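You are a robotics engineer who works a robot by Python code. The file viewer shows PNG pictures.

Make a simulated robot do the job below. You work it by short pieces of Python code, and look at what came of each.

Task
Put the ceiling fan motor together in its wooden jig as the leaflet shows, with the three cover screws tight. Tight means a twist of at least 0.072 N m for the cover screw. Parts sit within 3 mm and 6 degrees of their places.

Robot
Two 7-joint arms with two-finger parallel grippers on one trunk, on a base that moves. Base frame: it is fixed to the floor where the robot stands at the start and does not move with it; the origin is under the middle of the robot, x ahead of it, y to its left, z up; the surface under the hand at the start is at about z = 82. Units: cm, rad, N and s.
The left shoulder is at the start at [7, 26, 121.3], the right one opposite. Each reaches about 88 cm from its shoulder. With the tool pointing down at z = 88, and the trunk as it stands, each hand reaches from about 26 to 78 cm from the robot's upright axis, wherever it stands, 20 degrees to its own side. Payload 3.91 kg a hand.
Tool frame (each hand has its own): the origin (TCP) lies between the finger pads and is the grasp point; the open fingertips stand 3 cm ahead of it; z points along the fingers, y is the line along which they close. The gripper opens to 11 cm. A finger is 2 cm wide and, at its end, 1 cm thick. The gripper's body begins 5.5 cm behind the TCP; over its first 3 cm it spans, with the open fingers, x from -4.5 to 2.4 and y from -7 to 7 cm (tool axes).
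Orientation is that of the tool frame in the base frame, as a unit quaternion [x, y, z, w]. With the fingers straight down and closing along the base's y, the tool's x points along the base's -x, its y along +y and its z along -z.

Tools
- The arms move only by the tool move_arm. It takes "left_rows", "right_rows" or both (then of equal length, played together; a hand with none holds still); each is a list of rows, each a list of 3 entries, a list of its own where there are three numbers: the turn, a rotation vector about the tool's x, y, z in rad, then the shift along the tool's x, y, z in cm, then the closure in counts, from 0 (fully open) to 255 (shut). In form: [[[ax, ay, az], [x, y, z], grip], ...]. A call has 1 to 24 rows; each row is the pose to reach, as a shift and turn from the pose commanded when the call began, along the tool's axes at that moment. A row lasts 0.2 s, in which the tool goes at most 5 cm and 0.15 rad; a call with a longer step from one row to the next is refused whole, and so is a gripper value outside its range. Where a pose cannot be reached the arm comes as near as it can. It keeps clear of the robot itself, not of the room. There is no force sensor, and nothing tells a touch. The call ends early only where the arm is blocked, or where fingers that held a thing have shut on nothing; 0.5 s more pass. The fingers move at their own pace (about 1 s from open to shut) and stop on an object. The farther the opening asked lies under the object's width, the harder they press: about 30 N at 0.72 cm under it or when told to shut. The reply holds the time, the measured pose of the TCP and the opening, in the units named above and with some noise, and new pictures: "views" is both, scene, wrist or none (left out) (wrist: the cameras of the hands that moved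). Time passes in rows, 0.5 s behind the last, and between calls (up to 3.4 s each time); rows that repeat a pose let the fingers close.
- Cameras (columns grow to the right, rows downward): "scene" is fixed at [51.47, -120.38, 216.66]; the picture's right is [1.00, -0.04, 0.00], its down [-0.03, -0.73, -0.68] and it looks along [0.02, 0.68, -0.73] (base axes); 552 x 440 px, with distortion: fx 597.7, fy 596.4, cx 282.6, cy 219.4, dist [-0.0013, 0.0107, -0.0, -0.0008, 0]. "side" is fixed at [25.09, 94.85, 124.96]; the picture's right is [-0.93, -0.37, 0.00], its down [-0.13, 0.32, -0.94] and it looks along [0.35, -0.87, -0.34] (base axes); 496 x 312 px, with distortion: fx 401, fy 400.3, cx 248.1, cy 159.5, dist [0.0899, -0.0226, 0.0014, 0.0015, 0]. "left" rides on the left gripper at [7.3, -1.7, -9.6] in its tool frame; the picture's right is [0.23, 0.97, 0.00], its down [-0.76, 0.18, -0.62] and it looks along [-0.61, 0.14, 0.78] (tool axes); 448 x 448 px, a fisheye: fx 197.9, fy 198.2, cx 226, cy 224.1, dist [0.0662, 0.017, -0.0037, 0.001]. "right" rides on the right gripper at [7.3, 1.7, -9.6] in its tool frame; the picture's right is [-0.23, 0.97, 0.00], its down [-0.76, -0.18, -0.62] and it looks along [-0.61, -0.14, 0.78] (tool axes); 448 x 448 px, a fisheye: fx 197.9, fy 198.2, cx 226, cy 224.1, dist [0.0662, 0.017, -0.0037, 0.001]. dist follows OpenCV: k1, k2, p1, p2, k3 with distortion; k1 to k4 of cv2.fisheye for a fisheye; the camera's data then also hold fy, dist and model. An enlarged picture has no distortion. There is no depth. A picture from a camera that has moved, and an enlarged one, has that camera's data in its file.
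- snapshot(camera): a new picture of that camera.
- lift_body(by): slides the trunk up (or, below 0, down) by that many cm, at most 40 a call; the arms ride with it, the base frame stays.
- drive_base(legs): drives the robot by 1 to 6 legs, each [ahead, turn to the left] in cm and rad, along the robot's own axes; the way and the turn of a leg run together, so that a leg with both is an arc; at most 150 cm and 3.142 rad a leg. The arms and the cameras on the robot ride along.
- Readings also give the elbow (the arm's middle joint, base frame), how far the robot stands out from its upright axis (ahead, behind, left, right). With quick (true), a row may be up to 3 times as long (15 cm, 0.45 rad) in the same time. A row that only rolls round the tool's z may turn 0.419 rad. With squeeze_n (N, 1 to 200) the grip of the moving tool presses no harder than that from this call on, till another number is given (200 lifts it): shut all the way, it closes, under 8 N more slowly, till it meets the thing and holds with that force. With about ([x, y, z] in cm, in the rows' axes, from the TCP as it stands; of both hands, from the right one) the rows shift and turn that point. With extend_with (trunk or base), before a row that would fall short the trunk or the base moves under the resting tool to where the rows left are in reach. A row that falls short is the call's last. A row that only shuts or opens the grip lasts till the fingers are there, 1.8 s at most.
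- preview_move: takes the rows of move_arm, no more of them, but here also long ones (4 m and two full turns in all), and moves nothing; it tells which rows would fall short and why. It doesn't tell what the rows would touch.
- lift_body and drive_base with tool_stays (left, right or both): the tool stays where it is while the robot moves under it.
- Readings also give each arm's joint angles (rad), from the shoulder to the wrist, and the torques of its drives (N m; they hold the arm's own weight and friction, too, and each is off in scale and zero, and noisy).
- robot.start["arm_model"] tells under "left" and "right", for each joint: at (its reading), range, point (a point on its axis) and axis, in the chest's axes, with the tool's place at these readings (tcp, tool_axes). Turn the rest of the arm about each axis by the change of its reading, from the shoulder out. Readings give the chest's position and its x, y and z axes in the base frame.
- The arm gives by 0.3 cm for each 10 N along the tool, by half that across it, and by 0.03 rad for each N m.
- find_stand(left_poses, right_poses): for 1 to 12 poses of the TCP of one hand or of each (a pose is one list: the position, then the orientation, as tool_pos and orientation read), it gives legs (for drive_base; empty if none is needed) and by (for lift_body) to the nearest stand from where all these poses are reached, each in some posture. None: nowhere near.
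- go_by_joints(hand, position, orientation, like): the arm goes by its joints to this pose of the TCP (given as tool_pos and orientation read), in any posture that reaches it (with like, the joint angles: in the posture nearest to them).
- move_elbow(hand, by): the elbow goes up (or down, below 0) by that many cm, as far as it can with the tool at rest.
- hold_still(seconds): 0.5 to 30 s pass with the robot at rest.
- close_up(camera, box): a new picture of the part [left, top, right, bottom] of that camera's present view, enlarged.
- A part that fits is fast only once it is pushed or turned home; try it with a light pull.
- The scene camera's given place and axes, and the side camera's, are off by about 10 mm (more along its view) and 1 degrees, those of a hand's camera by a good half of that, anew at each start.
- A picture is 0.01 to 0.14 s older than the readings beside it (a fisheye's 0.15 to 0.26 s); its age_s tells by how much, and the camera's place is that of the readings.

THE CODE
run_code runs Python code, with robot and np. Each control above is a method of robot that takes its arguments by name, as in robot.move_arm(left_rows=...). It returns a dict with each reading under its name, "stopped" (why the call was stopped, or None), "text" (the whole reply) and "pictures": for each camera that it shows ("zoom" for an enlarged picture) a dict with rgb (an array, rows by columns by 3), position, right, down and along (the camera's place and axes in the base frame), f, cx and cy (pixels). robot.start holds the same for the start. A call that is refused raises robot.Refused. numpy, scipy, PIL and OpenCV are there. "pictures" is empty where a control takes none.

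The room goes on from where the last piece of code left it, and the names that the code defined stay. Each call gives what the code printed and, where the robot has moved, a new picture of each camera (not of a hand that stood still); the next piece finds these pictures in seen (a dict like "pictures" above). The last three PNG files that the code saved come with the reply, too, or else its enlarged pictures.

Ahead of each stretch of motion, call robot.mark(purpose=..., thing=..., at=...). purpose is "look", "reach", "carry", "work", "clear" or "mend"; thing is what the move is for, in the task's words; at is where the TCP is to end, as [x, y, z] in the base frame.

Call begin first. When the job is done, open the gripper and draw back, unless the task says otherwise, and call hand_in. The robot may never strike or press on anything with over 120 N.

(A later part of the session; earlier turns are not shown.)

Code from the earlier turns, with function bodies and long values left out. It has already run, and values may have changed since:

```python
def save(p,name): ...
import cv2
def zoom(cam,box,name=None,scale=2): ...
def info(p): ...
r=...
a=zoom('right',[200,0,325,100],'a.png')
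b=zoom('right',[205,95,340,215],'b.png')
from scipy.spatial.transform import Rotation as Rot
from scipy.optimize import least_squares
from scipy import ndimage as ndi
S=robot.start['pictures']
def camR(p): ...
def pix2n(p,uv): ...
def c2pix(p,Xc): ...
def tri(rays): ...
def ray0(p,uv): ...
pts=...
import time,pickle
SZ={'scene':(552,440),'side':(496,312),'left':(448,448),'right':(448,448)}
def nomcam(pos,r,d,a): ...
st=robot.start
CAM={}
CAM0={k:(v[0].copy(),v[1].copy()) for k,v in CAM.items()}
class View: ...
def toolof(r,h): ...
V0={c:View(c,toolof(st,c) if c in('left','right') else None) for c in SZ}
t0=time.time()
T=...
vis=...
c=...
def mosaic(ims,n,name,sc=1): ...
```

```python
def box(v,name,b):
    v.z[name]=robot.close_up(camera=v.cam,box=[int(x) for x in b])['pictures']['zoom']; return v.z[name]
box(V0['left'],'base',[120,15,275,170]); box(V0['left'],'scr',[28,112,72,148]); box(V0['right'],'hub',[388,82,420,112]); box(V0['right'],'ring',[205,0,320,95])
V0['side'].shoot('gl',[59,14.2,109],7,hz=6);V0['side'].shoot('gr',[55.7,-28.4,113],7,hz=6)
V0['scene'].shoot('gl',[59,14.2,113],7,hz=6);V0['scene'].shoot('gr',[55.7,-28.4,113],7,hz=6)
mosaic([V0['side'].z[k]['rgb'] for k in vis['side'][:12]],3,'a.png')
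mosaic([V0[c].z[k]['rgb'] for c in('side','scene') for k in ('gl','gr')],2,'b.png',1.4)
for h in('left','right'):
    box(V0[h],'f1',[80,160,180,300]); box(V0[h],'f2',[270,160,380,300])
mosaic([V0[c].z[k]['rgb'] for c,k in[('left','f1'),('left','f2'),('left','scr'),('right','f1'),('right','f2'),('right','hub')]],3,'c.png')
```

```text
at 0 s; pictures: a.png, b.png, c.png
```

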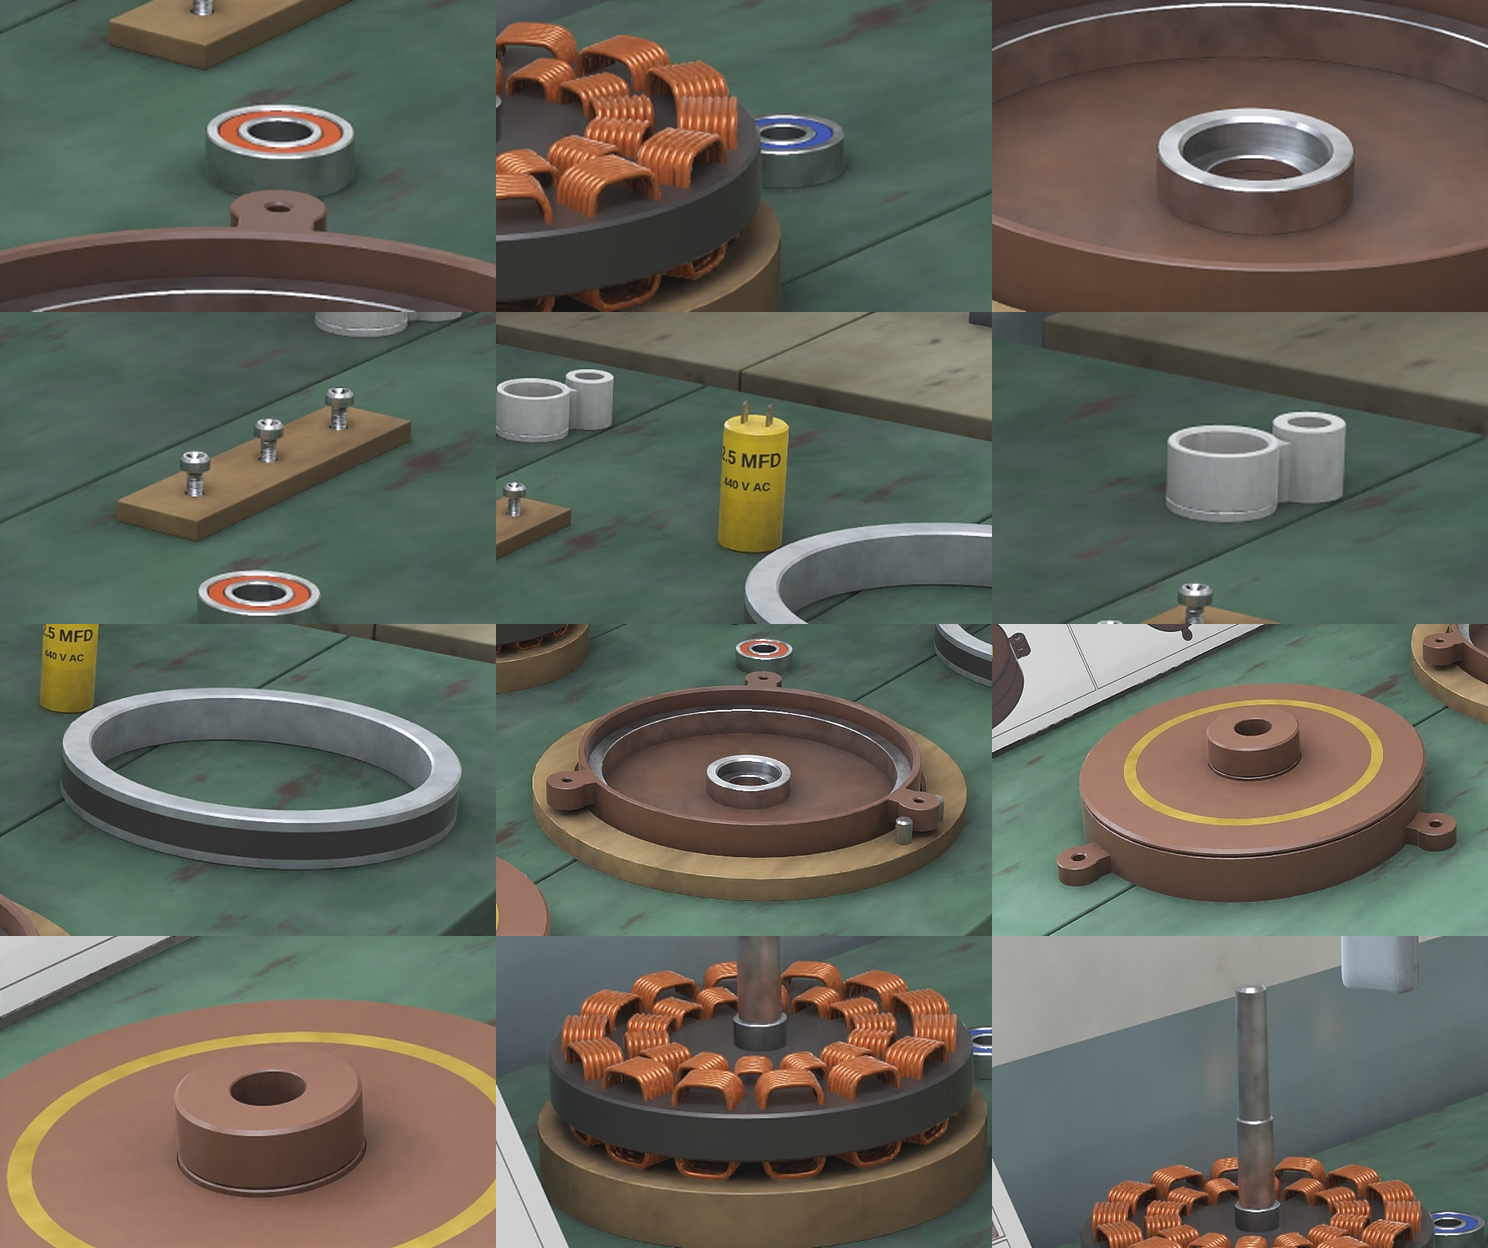

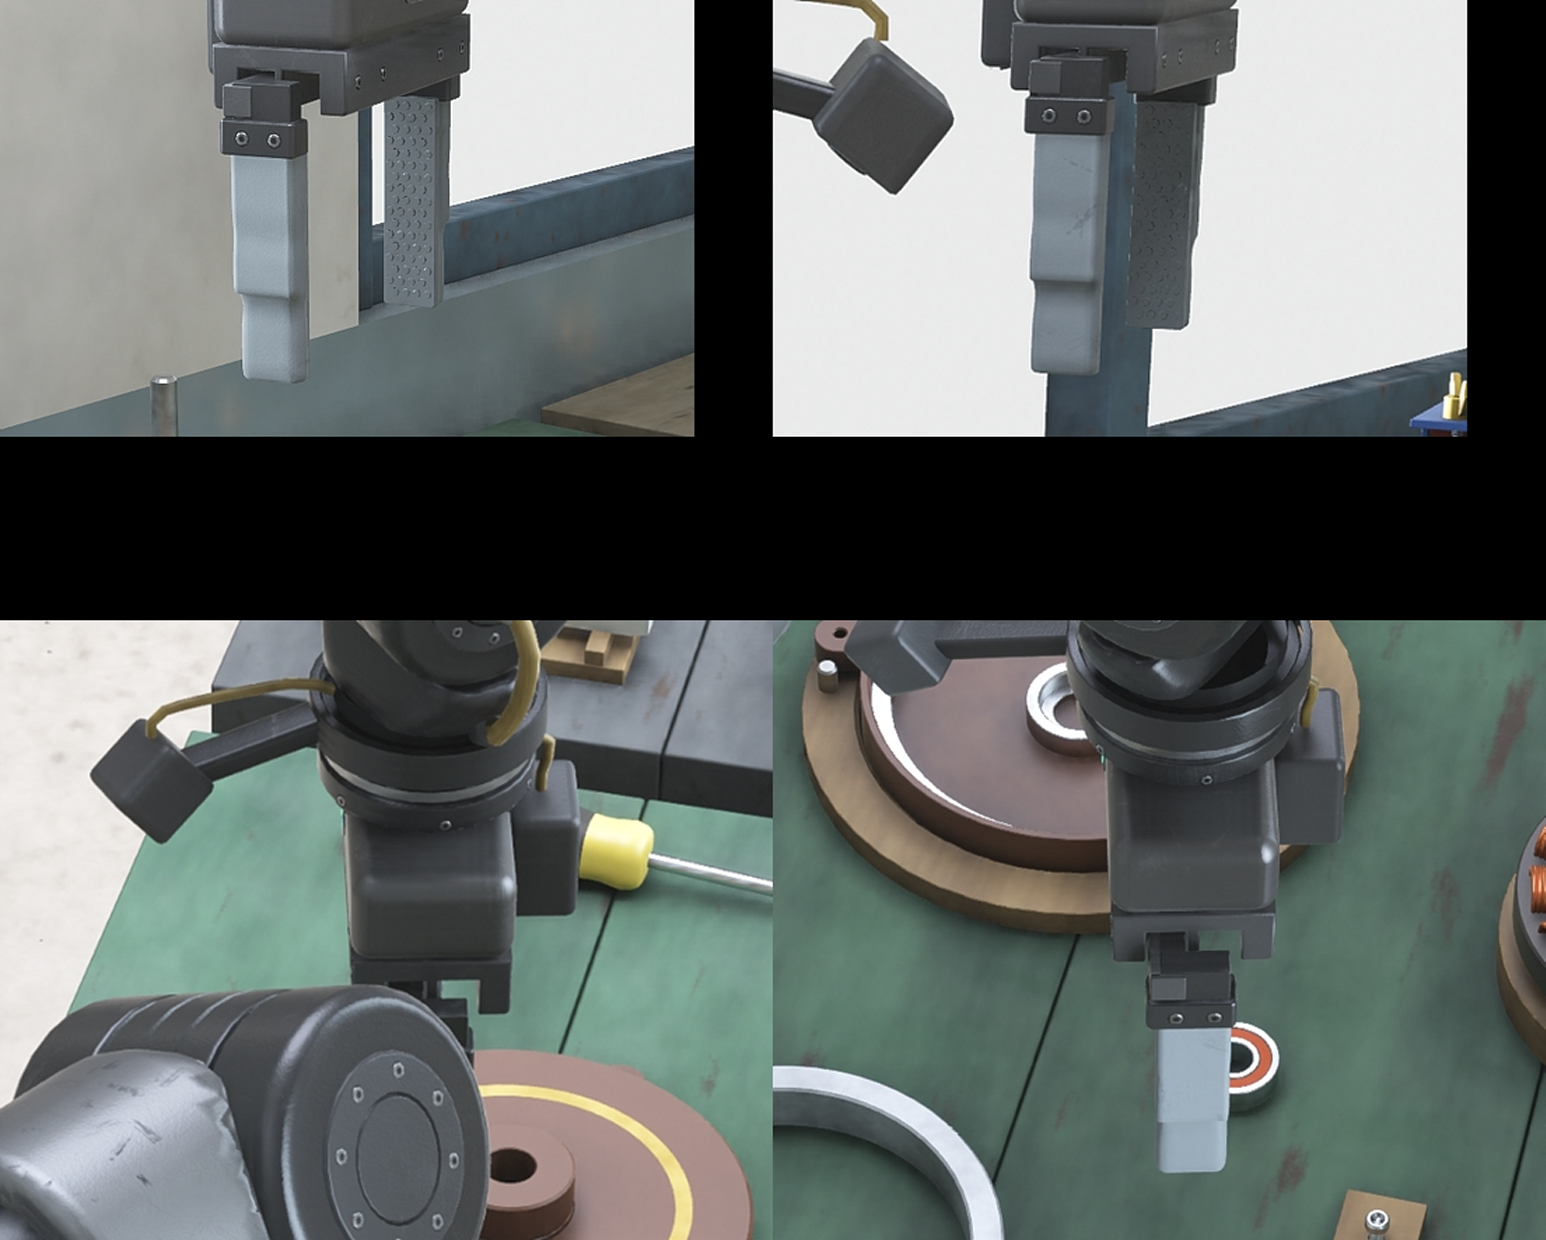

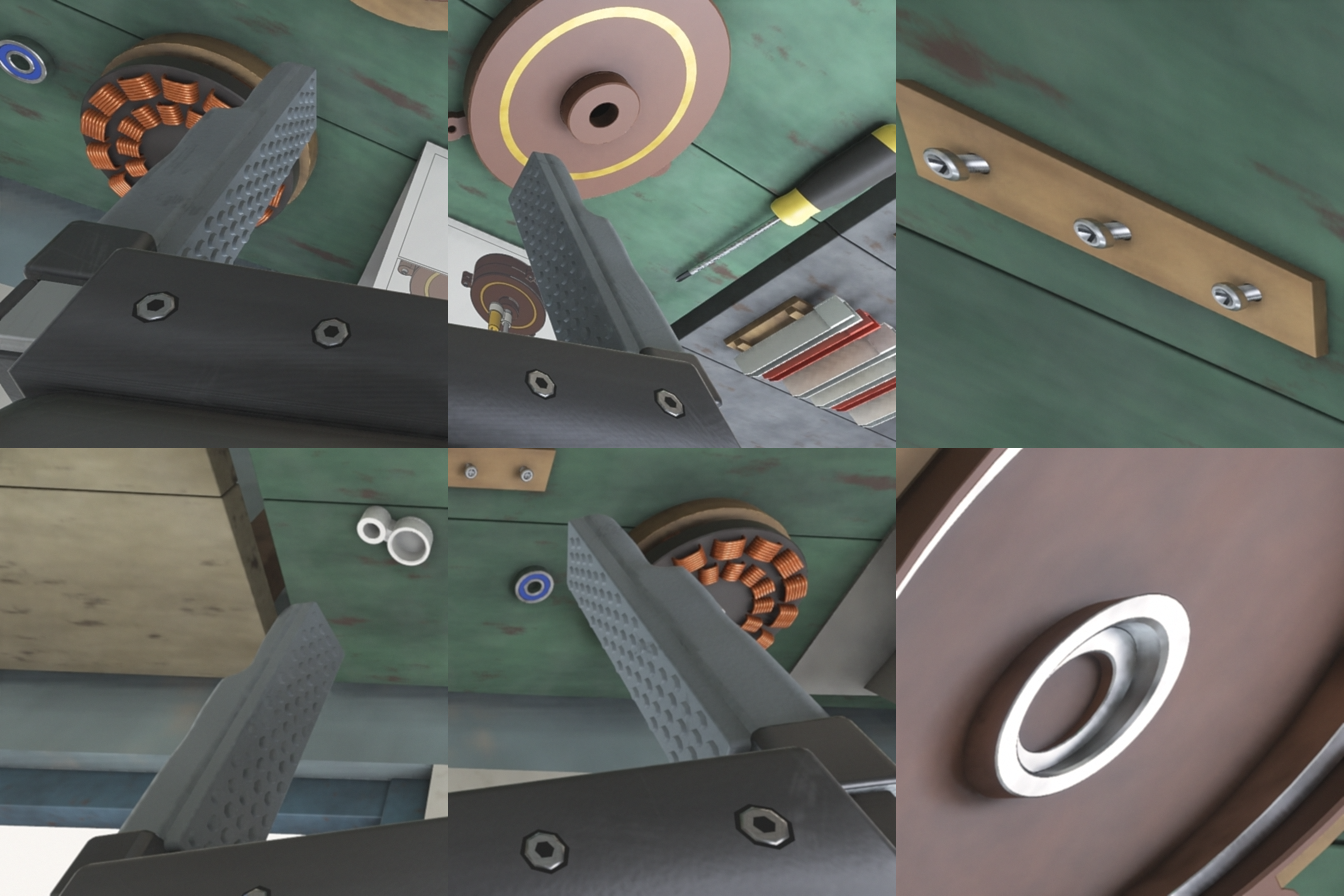

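```python
OBS=[]  # (view, zoomname, uv, pointkey, sigma_px)
TOOLS={'left0':toolof(st,'left'),'right0':toolof(st,'right')}  # readings
V0['left'].tk='left0';V0['right'].tk='right0';V0['scene'].tk=None;V0['side'].tk=None
def ob(v,z,uv,k,s=1.5):
    global OBS
    OBS=[o for o in OBS if not(o[0] is v and o[3]==k)]
    OBS.append((v,z,np.array(uv,float),k,s))
L,Rr,Sc,Sd=V0['left'],V0['right'],V0['scene'],V0['side']
for a in [(L,'red',(268,240),'red'),(L,'blue',(266,206),'blue'),(L,'hub',(255,268),'hub'),(L,'boss',(176,206),'boss'),(L,'cover',(244,104),'cA'),(L,'cover',(32,293),'cB'),
 (L,'base',(306,138),'eA'),(L,'base',(124.5,305),'eB'),(L,'base',(307,411),'eC'),(L,'scr',(42,164),'s3'),(L,'scr',(191,234),'s2'),(L,'scr',(327,296),'s1'),
 (Rr,'red',(185,240),'red'),(Rr,'blue',(192,229),'blue'),(Rr,'hub',(192,253),'hub'),(Rr,'scr',(83,255),'s3'),(Rr,'scr',(184,261),'s2'),(Rr,'scr',(286,266),'s1'),(Rr,'cap',(219,229),'cap'),(Rr,'cup',(284,265),'cup'),(Rr,'cup',(175,219),'slv'),
 (Rr,'base',(370,125),'eA'),(Rr,'base',(141,358),'eB'),(Rr,'base',(286,366),'eC'),
 (Sc,'blue',(306,182),'blue'),(Sc,'scr',(319,101),'s1'),(Sc,'scr',(294,192),'s2'),(Sc,'scr',(269,286),'s3'),(Sc,'cap',(300,165),'cap'),(Sc,'cup',(325,146),'cup'),(Sc,'cup',(255,218),'slv'),(Sc,'base',(90,142),'eA'),(Sc,'cover',(418,339),'cB'),(Sc,'boss',(303,159),'boss'),(Sc,'shaft',(314,112),'shaft'),(Sc,'ring',(291,183),'ring'),
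 (Sd,'red',(280,131),'red'),(Sd,'red',(279,207),'eB'),(Sd,'blue',(290,133),'blue'),(Sd,'hub',(264,149),'hub'),(Sd,'scr',(195,144),'s1'),(Sd,'scr',(269,111),'s2'),(Sd,'scr',(340,80),'s3'),(Sd,'cap',(261,111),'cap'),(Sd,'cup',(231,129),'cup'),(Sd,'cup',(317,111),'slv'),(Sd,'base',(423,176),'eA'),(Sd,'base',(71,156),'eC'),(Sd,'cover',(443,200),'cA'),(Sd,'cover',(86,233),'cC'),(Sd,'boss',(268,151),'boss'),(Sd,'shaft',(258,52),'shaft')]:
    ob(*a,2.0)
# gripper features: key=(toolkey,kind,sx,sy,opening)
for uv,k in zip([(358,82),(383,74),(441,55),(462,48)],[('b2',1),('b1',1),('b1',-1),('b2',-1)]): ob(Sd,'gl',np.array(uv)/1.4,('left0',k[0],1,k[1],11),1)
for uv,k in zip([(1165,58),(1181,55),(1217,47),(1231,44)],[('b2',1),('b1',1),('b1',-1),('b2',-1)]): ob(Sd,'gr',np.array(uv)/1.4-[552,0],('right0',k[0],1,k[1],11),1)
ob(Sd,'gl',np.array((241,138))/1.4,('left0','fb',-1,1,11),1);ob(Sd,'gl',np.array((274,140))/1.4,('left0','fb',1,1,11),1)
ob(Sd,'gr',np.array((1049,116))/1.4-[552,0],('right0','fb',-1,1,11),1);ob(Sd,'gr',np.array((1084,116))/1.4-[552,0],('right0','fb',1,1,11),1)
ob(Sc,'red',(185,103),('right0','fb',1,-1,11),1.5);ob(Sc,'red',(262,101),('right0','fb',-1,-1,11),1.5)
for v,z,uv,k in [(L,'f1',(156,306),('b2',-1)),(L,'f1',(332,332),('b1',-1)),(L,'f2',(93,383),('b1',1)),(L,'f2',(222,403),('b2',1)),(Rr,'f2',(97,403),('b1',1)),(Rr,'f2',(316,378),('b2',1)),(Rr,'full',(91,310),('b2',-1)),(Rr,'full',(134,310),('b1',-1))]:
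    ob(v,z,uv,(v.tk,k[0],1,k[1],11),1.2)
for v,z,uv,sx,sy in [(L,'f1',(317,66),1,-1),(L,'f1',(317,133),-1,-1),(L,'f2',(84,151),1,1),(L,'f2',(59,198),-1,1),(Rr,'f1',(317,153),1,-1),(Rr,'f1',(345,207),-1,-1),(Rr,'f2',(120,72),1,1),(Rr,'f2',(119,139),-1,1)]:
    ob(v,z,uv,(v.tk,'tip',sx,sy,11),3)
PT={}
G=np.array([2.4,2.9,5.3,-6.5,0.55,2.0,-4.9,1.0,3.0])
G0=G.copy(); GS=np.array([.1,1,1,1,.3,1,1,.05,.05])
def gpt(g,k):
    _,kind,sx,sy,w=k
    if kind=='b1': return np.array([g[0],sy*g[1],g[3]])
    if kind=='b2': return np.array([g[0],sy*g[2],g[3]])
    if kind=='fb': return np.array([sx*g[4],sy*(w/2+g[5]),g[6]])
    if kind=='tip': return np.array([sx*g[7],sy*w/2,g[8]])
SAMEZ=[('eA','eB'),('eA','eC'),('cA','cB'),('cA','cC'),('s1','s2'),('s1','s3')]
TC={}
def BA(verbose=True,ps=0.04,rs=0.001):
    global G
    cams=list(CAM); tks=list(TOOLS); names=sorted({o[3] for o in OBS if isinstance(o[3],str)})
    for n in names:
        if n not in PT:
            rs_=[o[0].ray(o[1],o[2]) for o in OBS if o[3]==n]
            if len(rs_)>1: PT[n]=tri(rs_)[0]
            else: o,d=rs_[0]; PT[n]=o+d*(83.5-o[2])/d[2]
    x0=np.r_[np.zeros(6*len(cams)+6*len(tks)),G,np.concatenate([PT[n] for n in names])]
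    def unpack(x):
        C={c:(CAM0[c][0]+x[6*i:6*i+3],CAM0[c][1]@Rot.from_rotvec(x[6*i+3:6*i+6]).as_matrix()) for i,c in enumerate(cams)}
        o=6*len(cams)
        Tl={k:(TOOLS[k][0]+x[o+6*i:o+6*i+3],TOOLS[k][1]@Rot.from_rotvec(x[o+6*i+3:o+6*i+6]).as_matrix()) for i,k in enumerate(tks)}
        o+=6*len(tks); g=x[o:o+len(G)]; o+=len(G)
        return C,Tl,g,{n:x[o+3*i:o+3*i+3] for i,n in enumerate(names)}
    def res(x):
        C,Tl,g,P=unpack(x); out=[]
        for v,z,uv,k,s in OBS:
            X=P[k] if isinstance(k,str) else Tl[k[0]][0]+Tl[k[0]][1]@gpt(g,k)
            if v.tk: X=Tl[v.tk][1].T@(X-Tl[v.tk][0])
            out.append((c2pix(v.z[z],(X-C[v.cam][0])@C[v.cam][1])[0]-uv)/s)
        for i,c in enumerate(cams):
            f=1 if c in('scene','side') else .55
            out+= [x[6*i:6*i+3]/(1.0*f),x[6*i+3:6*i+6]/(0.015*f)]
        o=6*len(cams)
        for i in range(len(tks)): out+=[x[o+6*i:o+6*i+3]/ps,x[o+6*i+3:o+6*i+6]/rs]
        out.append((g-G0)/GS)
        out.append(np.array([(P[a][2]-P[b][2])/0.01 for a,b in SAMEZ]))
        return np.concatenate(out)
    r=least_squares(res,x0,loss='soft_l1',f_scale=2,x_scale='jac')
    C,Tl,G,P=unpack(r.x); CAM.update(C); PT.update(P); TC.update(Tl)
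    for o in OBS:
        if o[0].tk: o[0].tool=Tl[o[0].tk]
    e=r.fun[:2*len(OBS)].reshape(-1,2)
    sd=np.sqrt(np.diag(np.linalg.pinv(r.jac.T@r.jac)))
    print('rms',np.sqrt((e**2).mean()))
    if verbose:
        for o,ee in zip(OBS,e):
            if np.abs(ee).max()>2: print(' big',o[0].cam,o[0].tk,o[1],o[3],ee*o[4])
        for i,c in enumerate(cams): print(c,r.x[6*i:6*i+3],np.degrees(r.x[6*i+3:6*i+6]),'sd',sd[6*i:6*i+3])
        for i,k in enumerate(tks): print(k,r.x[24+6*i:24+6*i+3],r.x[24+6*i+3:24+6*i+6]*1000)
        print('G',G)
        o=len(r.x)-3*len(names)
        for i,n in enumerate(names): print(n,PT[n],sd[o+3*i:o+3*i+3])
BA()
```

```text
rms 0.4839565963043518
 big left left0 boss boss [0.391 7.487]
left [ 0.684  0.182 -1.054] [ 0.175  0.064 -0.522] sd [0.065 0.028 0.09 ]
right [ 0.226 -0.04   0.554] [-0.127  0.149 -0.357] sd [0.058 0.028 0.088]
scene [-0.28  -0.048  0.103] [-0.499 -0.247 -0.432] sd [0.346 0.367 0.533]
side [-0.488 -0.148 -0.093] [-0.369 -0.368 -0.082] sd [0.251 0.298 0.223]
left0 [-0.002 -0.006 -0.026] [-0.405 -0.046  0.278]
right0 [0.003 0.006 0.026] [-0.398  0.112 -0.135]
G [ 2.35   2.503  4.56  -6.319  0.548  1.614 -4.775  1.002  3.001]
blue [ 73.596 -17.847  82.797] [0.131 0.074 0.161]
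boss [63.398 32.162 86.41 ] [0.113 0.128 0.153]
cA [53.492 31.81  82.808] [0.132 0.154 0.178]
cB [68.731 23.736 82.808] [0.152 0.166 0.178]
cC [68.168 41.07  82.808] [0.227 0.255 0.178]
cap [ 52.074 -27.987  86.789] [0.102 0.082 0.163]
cup [ 64.596 -39.162  83.75 ] [0.131 0.11  0.163]
eA [43.68  11.1   84.643] [0.118 0.1   0.154]
eB [55.759 -1.235 84.644] [0.113 0.119 0.154]
eC [60.442 15.446 84.643] [0.132 0.135 0.154]
hub [53.335  8.398 83.289] [0.104 0.071 0.155]
red [ 58.637 -10.018  82.874] [0.108 0.065 0.148]
ring [38.747 10.347 44.908] [0.256 0.178 0.139]
s1 [ 63.465 -18.377  83.687] [0.117 0.076 0.152]
s2 [ 62.392 -22.221  83.687] [0.117 0.08  0.152]
s3 [ 61.29  -26.054  83.688] [0.119 0.086 0.152]
shaft [76.435 -5.281 96.004] [0.108 0.106 0.144]
slv [ 62.654 -41.342  83.939] [0.129 0.117 0.163]
at 0 s; pictures: none, as the robot has not moved
```

```python
OBS=[o for o in OBS if o[3]!='ring']; PT.pop('ring',None)
ob(L,'boss',(176,219),'boss',2)
def samp(v,z,X,order=1):
    uv=v.proj(z,X.reshape(-1,3)); im=v.z[z]['rgb']
    out=np.stack([ndi.map_coordinates(im[...,c].astype(float),[uv[:,1],uv[:,0]],order=order,cval=np.nan if order==1 else 0) for c in range(3)],-1)
    return out.reshape(X.shape[:-1]+(3,))
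def plane_img(v,z,C,e1,e2,half,px=448,grid=1.0,lab=None,circ=()):
    C=np.array(C,float);t=(np.arange(px)-(px-1)/2)*2*half/px
    X=C+t[None,:,None]*e1+t[:,None,None]*e2
    im=np.ascontiguousarray(np.clip(samp(v,z,X,3),0,255).astype(np.uint8)); s=px/2/half; c=(px-1)/2
    if grid:
        ov=im.copy()
        for k in np.arange(-int(half/grid),int(half/grid)+1):
            q=int(round(c+k*grid*s)); col=(255,0,0) if k==0 else (255,255,0)
            cv2.line(ov,(q,0),(q,px),col,1);cv2.line(ov,(0,q),(px,q),col,1)
        im=cv2.addWeighted(ov,.3,im,.7,0)
    for r in circ: cv2.circle(im,(int(c*16),int(c*16)),int(r*s*16),(0,255,255),1,cv2.LINE_AA,4)
    cv2.putText(im,lab or f'{v.cam} {z} {np.round(C,2)}',(3,12),0,.4,(255,255,255),1)
    return im
def rect(v,z,C,half,**k): # picture: right=+x, up=+y
    return plane_img(v,z,C,np.array([1.,0,0]),np.array([0,-1.,0]),half,**k)
def elev(v,z,C,half,**k):
    d=np.array(C,float)-v.pose()[0]; d[2]=0; d/=np.linalg.norm(d)
    return plane_img(v,z,C,np.array([d[1],-d[0],0]),np.array([0,0,-1.]),half,**k)
GRAY=np.array([.33,.34,.33])
def fitc(v,z,C,r,w=0.2,ch=None,pol=0,ang=None,n=120,Rm=np.eye(3),fixr=False,it=3,ret=False):
    """circle in plane through C with normal Rm[:,2]; pol=+1: channel grows outward"""
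    C=np.array(C,float); th=np.linspace(0,2*np.pi,n,endpoint=False) if ang is None else np.concatenate([np.radians(np.linspace(a,b,max(6,int(n*(b-a)/360)))) for a,b in ang])
    D=np.c_[np.cos(th),np.sin(th),0*th]@Rm.T
    for i in range(it):
        t=np.linspace(-w,w,61); I=samp(v,z,C+D[:,None]*(r+t)[None,:,None])
        g=ndi.gaussian_filter1d(I,1.5,axis=1,order=1,mode='nearest')
        s=np.linalg.norm(g,axis=2) if ch is None and pol==0 else (g@(GRAY if ch is None else np.array(ch)))
        s=np.abs(s) if pol==0 else s*pol
        ok=~np.isnan(s).any(1); s=np.nan_to_num(s); j=s.argmax(1); m=s.max(1); ok&=(j>1)&(j<59); ok&=m>0.25*np.median(m[ok])
        tt=np.zeros(len(th))
        for q in np.where(ok)[0]:
            a=b=j[q]
            while a>0 and s[q,a-1]>.5*m[q]: a-=1
            while b<60 and s[q,b+1]>.5*m[q]: b+=1
            ww=s[q,a:b+1]-.5*m[q]; tt[q]=(ww@t[a:b+1])/ww.sum()
        P=(np.c_[np.cos(th),np.sin(th)]*(r+tt)[:,None])[ok]
        f=least_squares(lambda x:np.r_[np.linalg.norm(P-x[:2],axis=1)-x[2],(x[2]-r)*(100 if fixr else 0)],[0,0,r],loss='cauchy' if i else 'soft_l1',f_scale=max(.008,w/12))
        C=C+Rm[:,:2]@f.x[:2]; r=r if fixr else f.x[2]; w=max(w*.6,min(w,.08))
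    return C,r,np.median(np.abs(f.fun[:-1])),ok.mean()
def pf(lab,x): print(lab,x[0],'r %.3f mad %.3f ok %.2f'%x[1:])
BA(False)
mosaic([rect(L,'base',[53.33,8.4,84.64],12,px=700),rect(Sc,'ring',[42,-19.5,83.8],10,px=700),rect(L,'hub',PT['hub'],2.5,px=700,grid=.5),rect(Rr,'blue',PT['blue'],2.5,px=700,grid=.5)],2,'a.png')
mosaic([elev(Sd,'shaft',[76.43,-5.28,92],6,px=700),elev(Sd,'stator',[76.43,-5.28,86],8,px=700),elev(Sd,'hub',[53.33,8.4,83],3,px=700,grid=.5),elev(Sd,'boss',[63.4,32.16,86],3.5,px=700,grid=.5)],2,'b.png')
mosaic([elev(Sd,'scr',[*PT['s2'][:2],83],1.5,px=600,grid=.5),elev(Sd,'red',[*PT['red'][:2],82],2.5,px=600,grid=.5),elev(Sd,'cap',[*PT['cap'][:2],85],4,px=600),elev(Sd,'cup',[*PT['cup'][:2],83],4,px=600),elev(Sd,'ring',[42,-19.5,83],9,px=600),elev(Sd,'cover',[63.4,32.16,84],11,px=600)],3,'c.png')
```

```text
rms 0.3328324157514074
at 0 s; pictures: a.png, b.png, c.png
```

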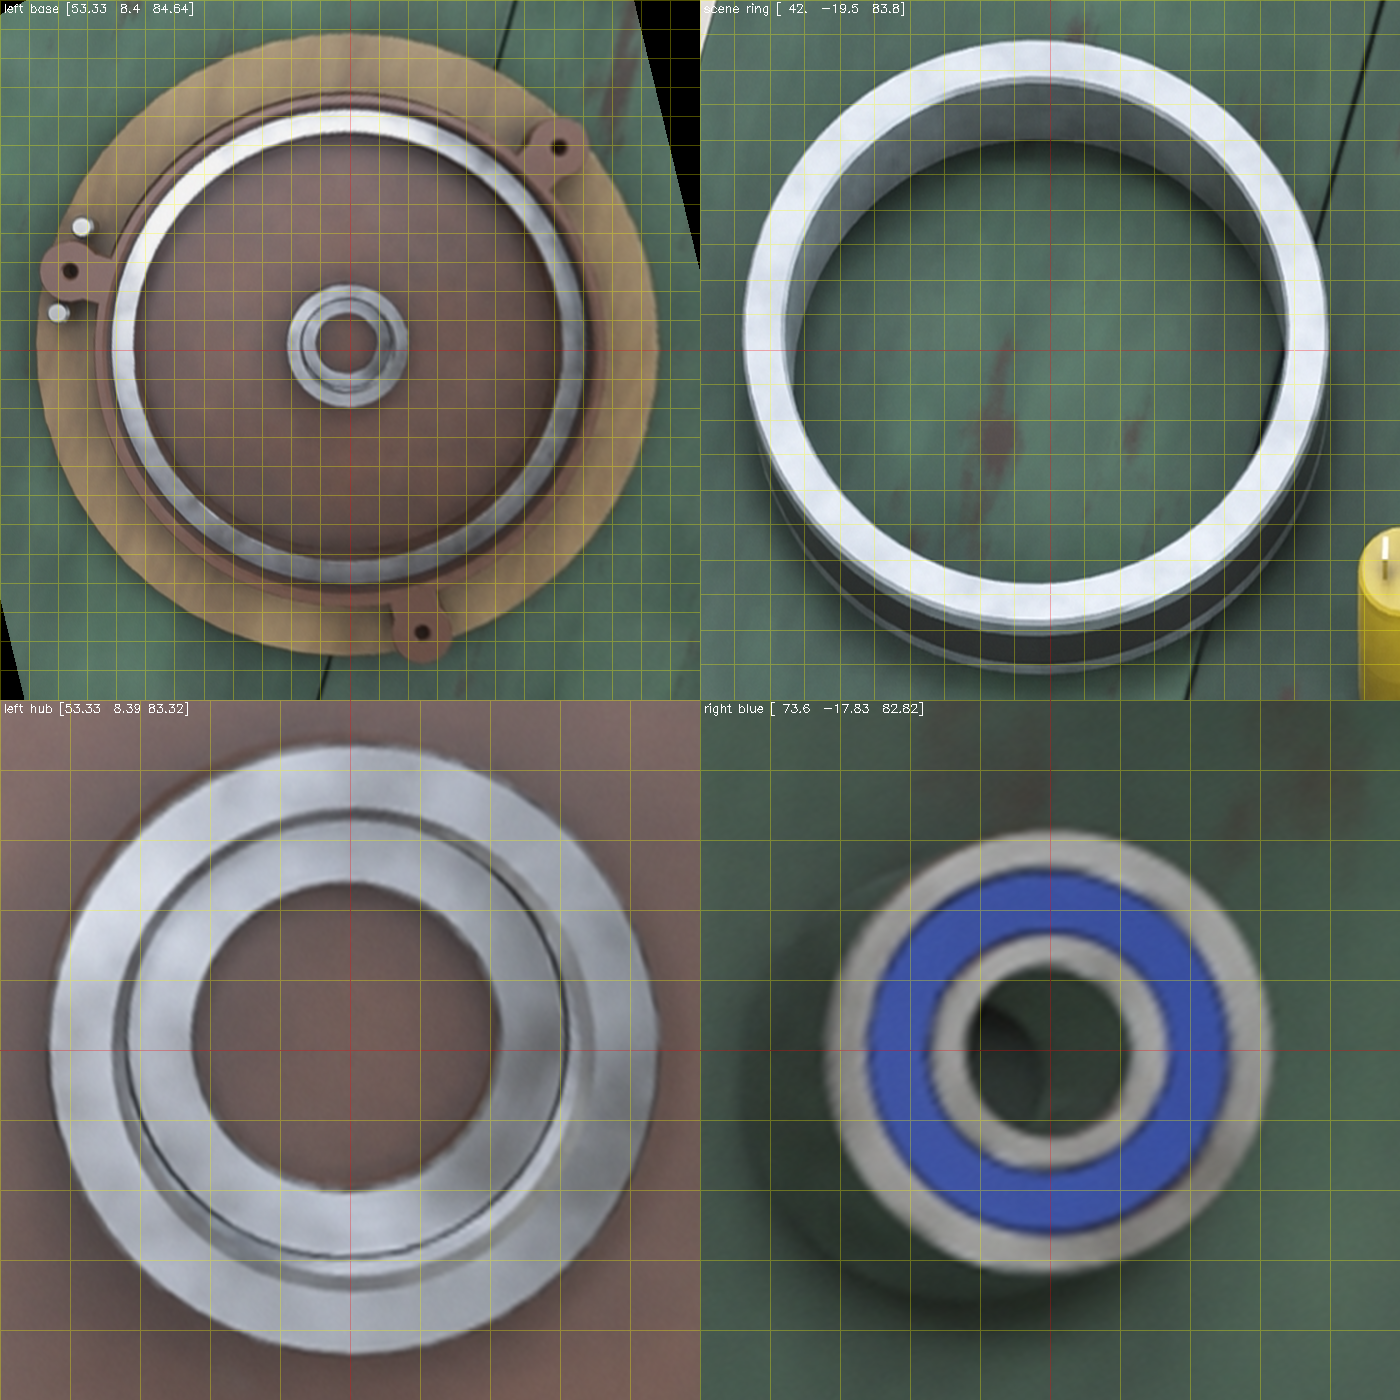

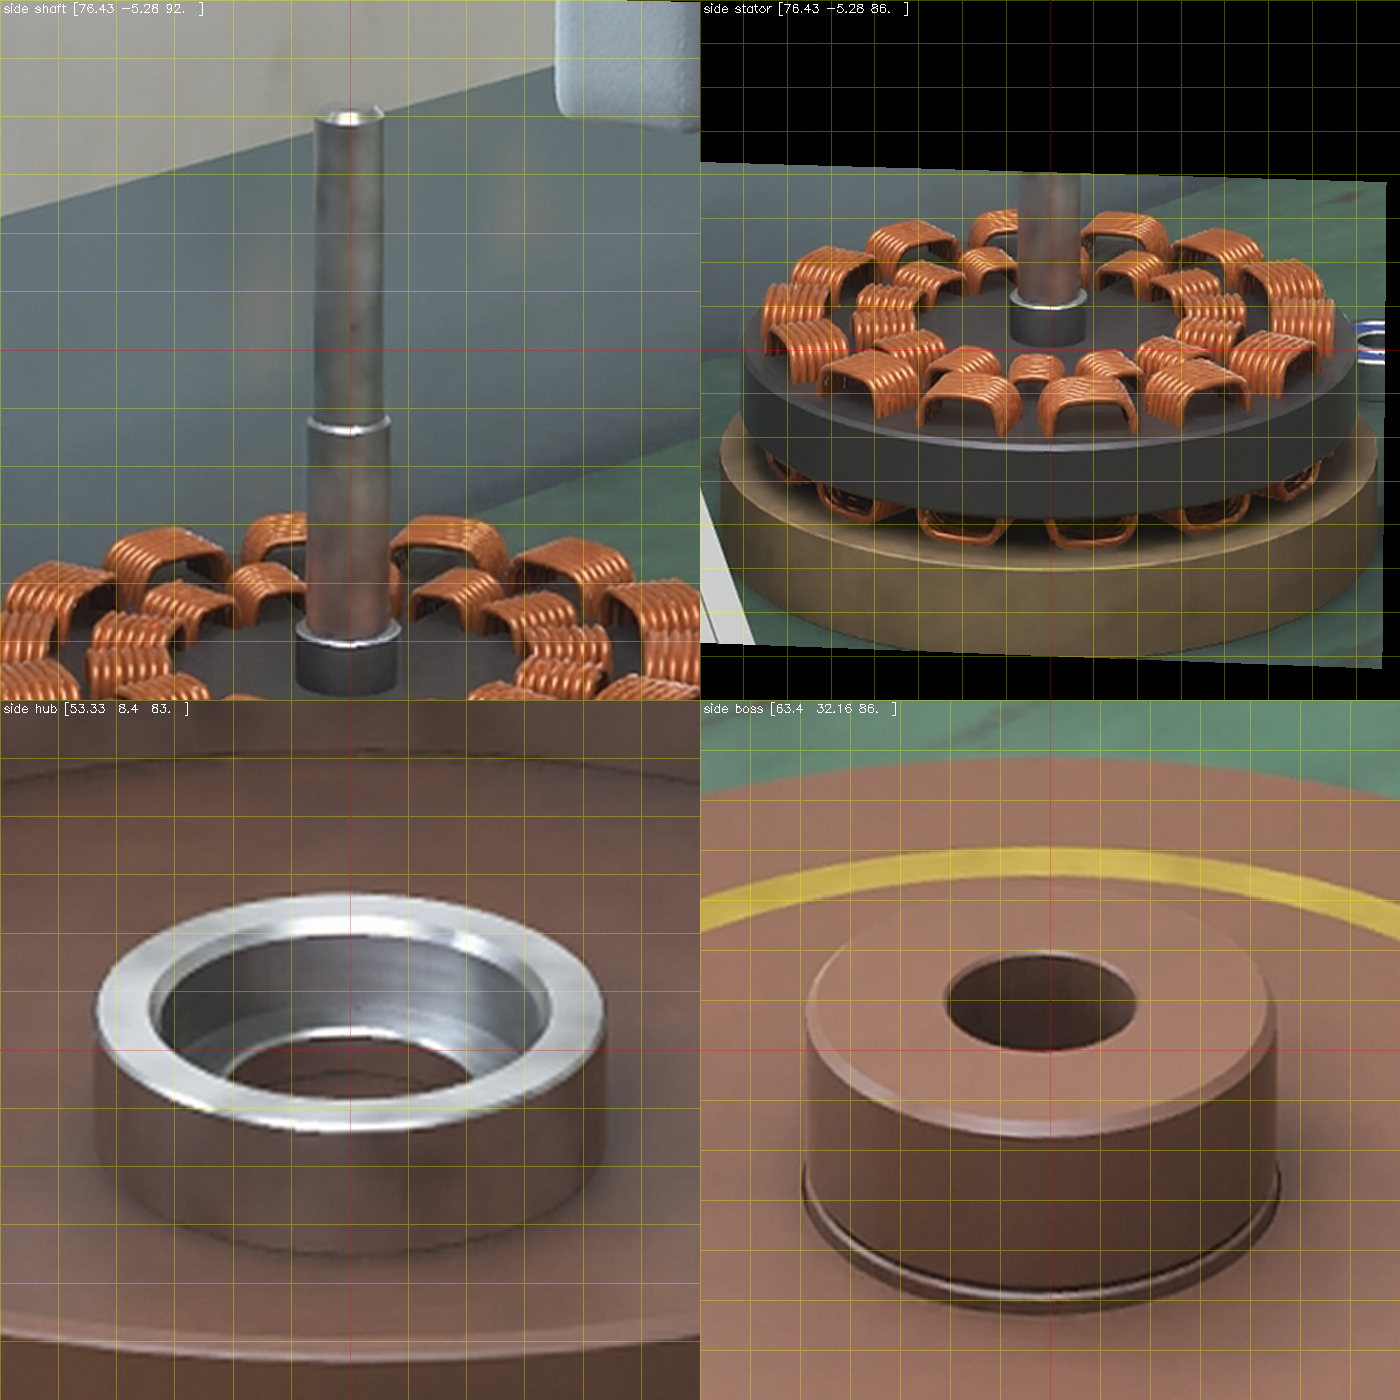

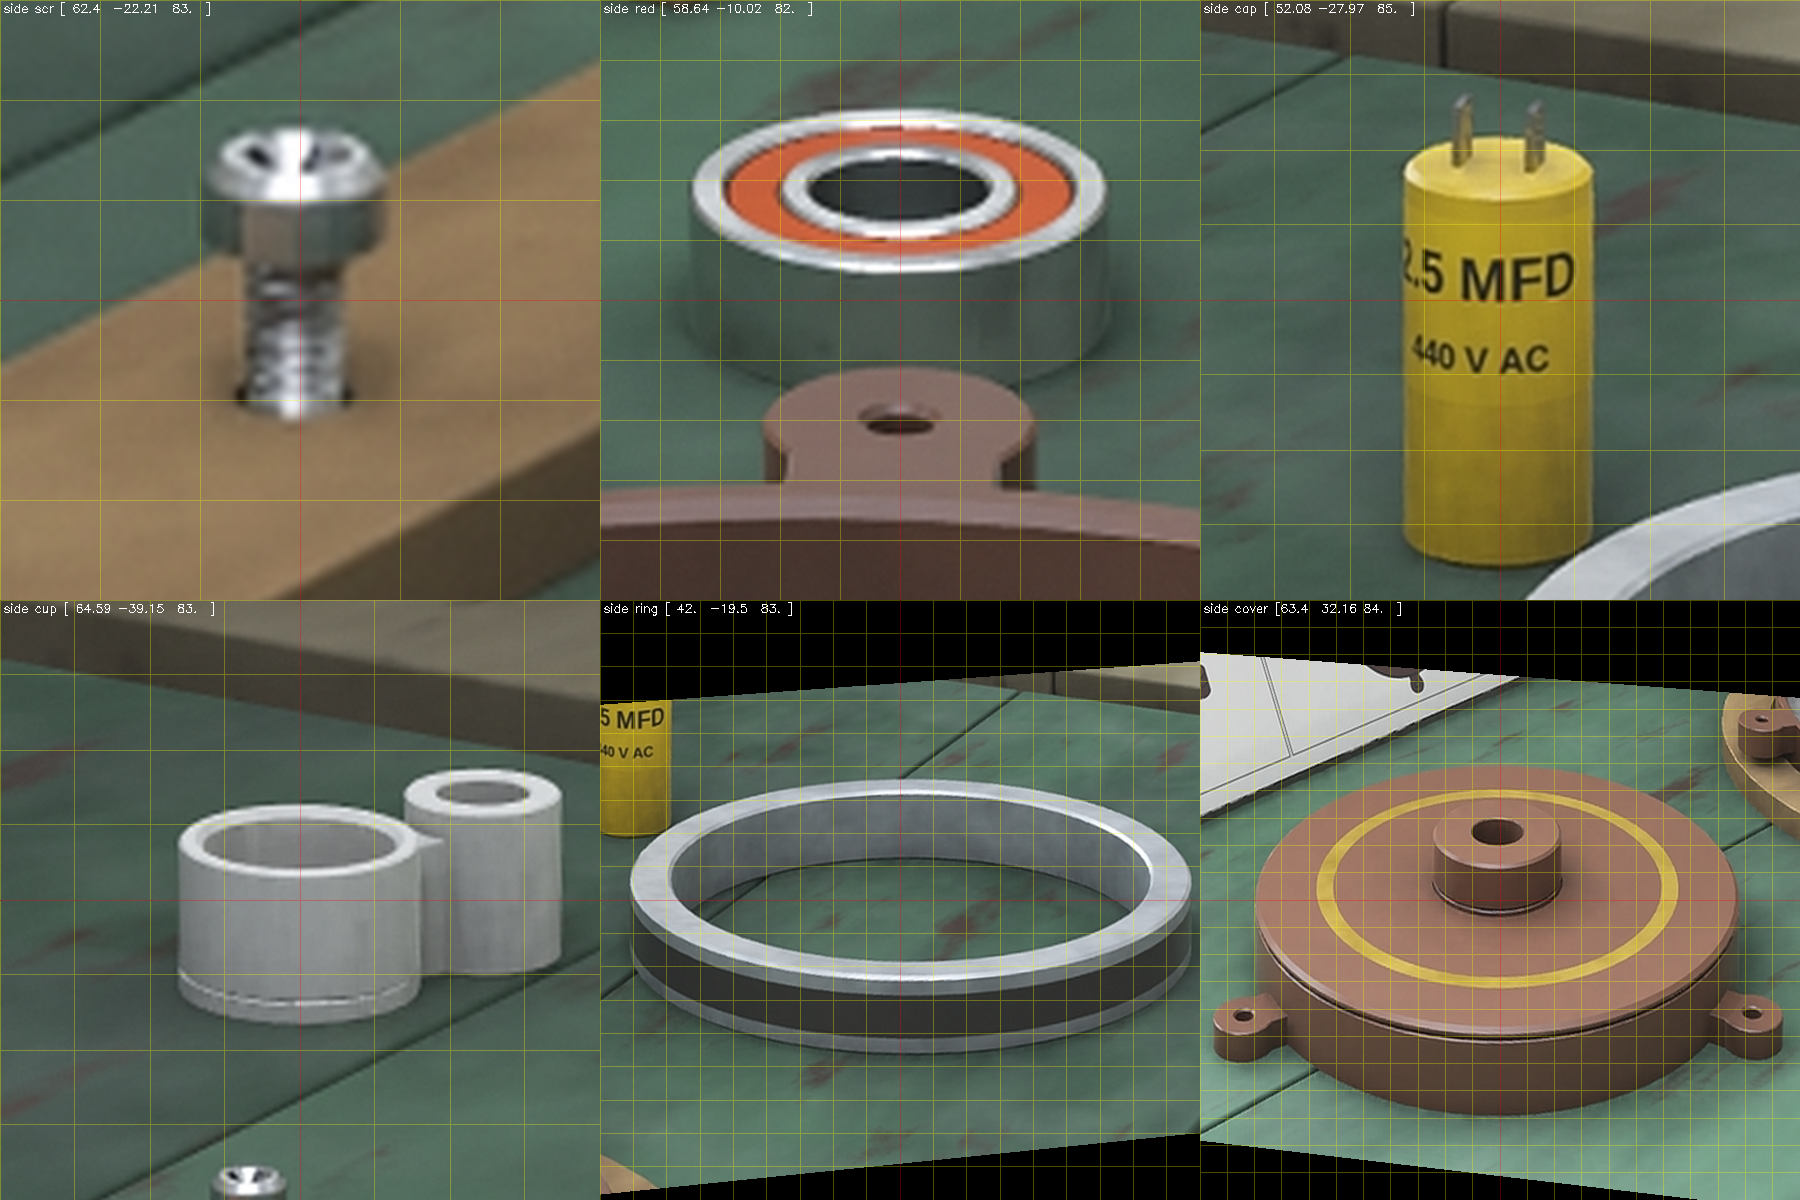

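```python
RED=(1,-.5,-.5);BLUE=(-.5,-.5,1);YEL=(.5,.5,-1);GRN=(-1,1,0)
def obc(v,z,key,C,r,s=.5,add=True,**k):
    x=fitc(v,z,C,r,**k); pf(f'{v.cam} {key}',x)
    if add: ob(v,z,v.proj(z,x[0])[0],key,s)
    return x
for v in(L,Rr,Sd): obc(v,'red','red',PT['red'],1.43,ch=RED,pol=-1)
for v in(L,Rr,Sc): obc(v,'blue','blue',PT['blue'],1.28,ch=BLUE,pol=-1)
obc(Sc,'red','red',PT['red'],1.42,ch=RED,pol=-1,ang=[(-100,100)],s=1)
for v in(L,Rr,Sd): obc(v,'hub','hub',PT['hub'],2.17,pol=-1)
for v in(Sc,Rr,Sd): obc(v,'ring','ring',[41.6,-19,83.8],7.15,pol=1,w=.4,add=False)
for v in(Sc,Rr,Sd): obc(v,'ring','ring',[41.6,-19,83.8],8.35,pol=-1,w=.4,add=False)
for v in(L,Sd,Sc): obc(v,'cover','yel',[63.42,32.18,84.75],6.55,pol=-1,ch=YEL,w=.5,ang=[(-80,95)] if v is Sc else None,s=.7 if v is Sc else .4)
for v in(L,Sd,Sc): obc(v,'boss','boss',PT['boss'],.95,pol=1,w=.25,ang=[(-120,120)] if v is Sc else None,s=1)
for v in(Sc,Rr): obc(v,'cup','slv',PT['slv'],.62,pol=1,w=.2,s=1)
BA()
mosaic([rect(v,'ring',[41.6,-19,83.8],9,px=600) for v in(Sc,Rr,Sd)]+[rect(v,'base',[53.3,8.43,84.66],11,px=600) for v in(Sc,Rr,Sd)],3,'a.png')
```

```text
left red [ 58.646 -10.001  82.901] r 1.438 mad 0.004 ok 1.00
right red [ 58.64  -10.011  82.901] r 1.431 mad 0.003 ok 1.00
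side red [ 58.662 -10.043  82.901] r 1.411 mad 0.008 ok 1.00
left blue [ 73.604 -17.818  82.816] r 1.278 mad 0.004 ok 1.00
right blue [ 73.584 -17.848  82.816] r 1.283 mad 0.003 ok 1.00
scene blue [ 73.61  -17.833  82.816] r 1.285 mad 0.004 ok 1.00
scene red [58.611 -9.995 82.901] r 1.432 mad 0.002 ok 0.92
left hub [53.358  8.388 83.316] r 2.165 mad 0.002 ok 1.00
right hub [53.349  8.444 83.316] r 2.171 mad 0.005 ok 1.00
side hub [53.349  8.348 83.316] r 2.216 mad 0.011 ok 1.00
scene ring [ 41.588 -19.031  83.8  ] r 7.159 mad 0.006 ok 1.00
right ring [ 41.622 -19.119  83.8  ] r 7.185 mad 0.012 ok 0.97
side ring [ 41.678 -19.48   83.8  ] r 7.163 mad 0.021 ok 1.00
scene ring [ 41.587 -19.028  83.8  ] r 8.359 mad 0.009 ok 1.00
right ring [ 41.59  -19.126  83.8  ] r 8.353 mad 0.008 ok 0.82
side ring [ 41.68  -19.597  83.8  ] r 8.438 mad 0.018 ok 1.00
left yel [63.451 32.147 84.75 ] r 6.601 mad 0.003 ok 0.91
side yel [63.464 32.236 84.75 ] r 6.603 mad 0.006 ok 1.00
scene yel [63.377 32.173 84.75 ] r 6.616 mad 0.003 ok 1.00
left boss [63.49  32.183 86.482] r 0.962 mad 0.003 ok 1.00
side boss [63.454 32.229 86.482] r 0.937 mad 0.008 ok 1.00
scene boss [63.418 32.194 86.482] r 0.960 mad 0.005 ok 1.00
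scene slv [ 62.647 -41.311  83.957] r 0.635 mad 0.002 ok 1.00
right slv [ 62.642 -41.321  83.957] r 0.633 mad 0.003 ok 1.00
rms 0.35364393303843034
left [ 0.682  0.169 -1.061] [ 0.221  0.099 -0.583] sd [0.057 0.024 0.089]
right [ 0.235 -0.03   0.56 ] [-0.201  0.136 -0.361] sd [0.053 0.023 0.087]
scene [-0.523 -0.209 -0.188] [-0.392 -0.141 -0.374] sd [0.333 0.301 0.39 ]
side [-0.358 -0.19  -0.112] [-0.37  -0.327 -0.063] sd [0.188 0.237 0.206]
left0 [ 0.005 -0.005 -0.021] [-0.257  0.023  0.079]
right0 [-0.003  0.006  0.022] [-0.359  0.042 -0.154]
G [ 2.326  2.515  4.582 -6.303  0.547  1.704 -4.773  1.002  3.001]
blue [ 73.643 -17.861  82.781] [0.12  0.058 0.134]
boss [63.507 32.204 86.448] [0.1   0.099 0.125]
cA [53.496 31.807 82.811] [0.128 0.139 0.16 ]
cB [68.835 23.759 82.811] [0.142 0.152 0.16 ]
cC [68.235 41.023 82.811] [0.224 0.234 0.16 ]
cap [ 52.102 -27.995  86.784] [0.101 0.073 0.143]
cup [ 64.611 -39.181  83.749] [0.124 0.095 0.139]
eA [43.731 11.078 84.648] [0.113 0.092 0.134]
eB [55.793 -1.247 84.649] [0.112 0.113 0.134]
eC [60.473 15.429 84.648] [0.131 0.125 0.134]
hub [53.363  8.383 83.317] [0.099 0.052 0.13 ]
red [ 58.666 -10.027  82.884] [0.104 0.048 0.123]
s1 [ 63.497 -18.396  83.692] [0.113 0.068 0.129]
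s2 [ 62.422 -22.241  83.692] [0.113 0.071 0.129]
s3 [ 61.32  -26.075  83.692] [0.115 0.075 0.129]
shaft [76.489 -5.332 95.999] [0.097 0.095 0.132]
slv [ 62.664 -41.353  83.948] [0.119 0.094 0.133]
yel [63.493 32.198 84.703] [0.104 0.1   0.127]
at 0 s; pictures: a.png
```

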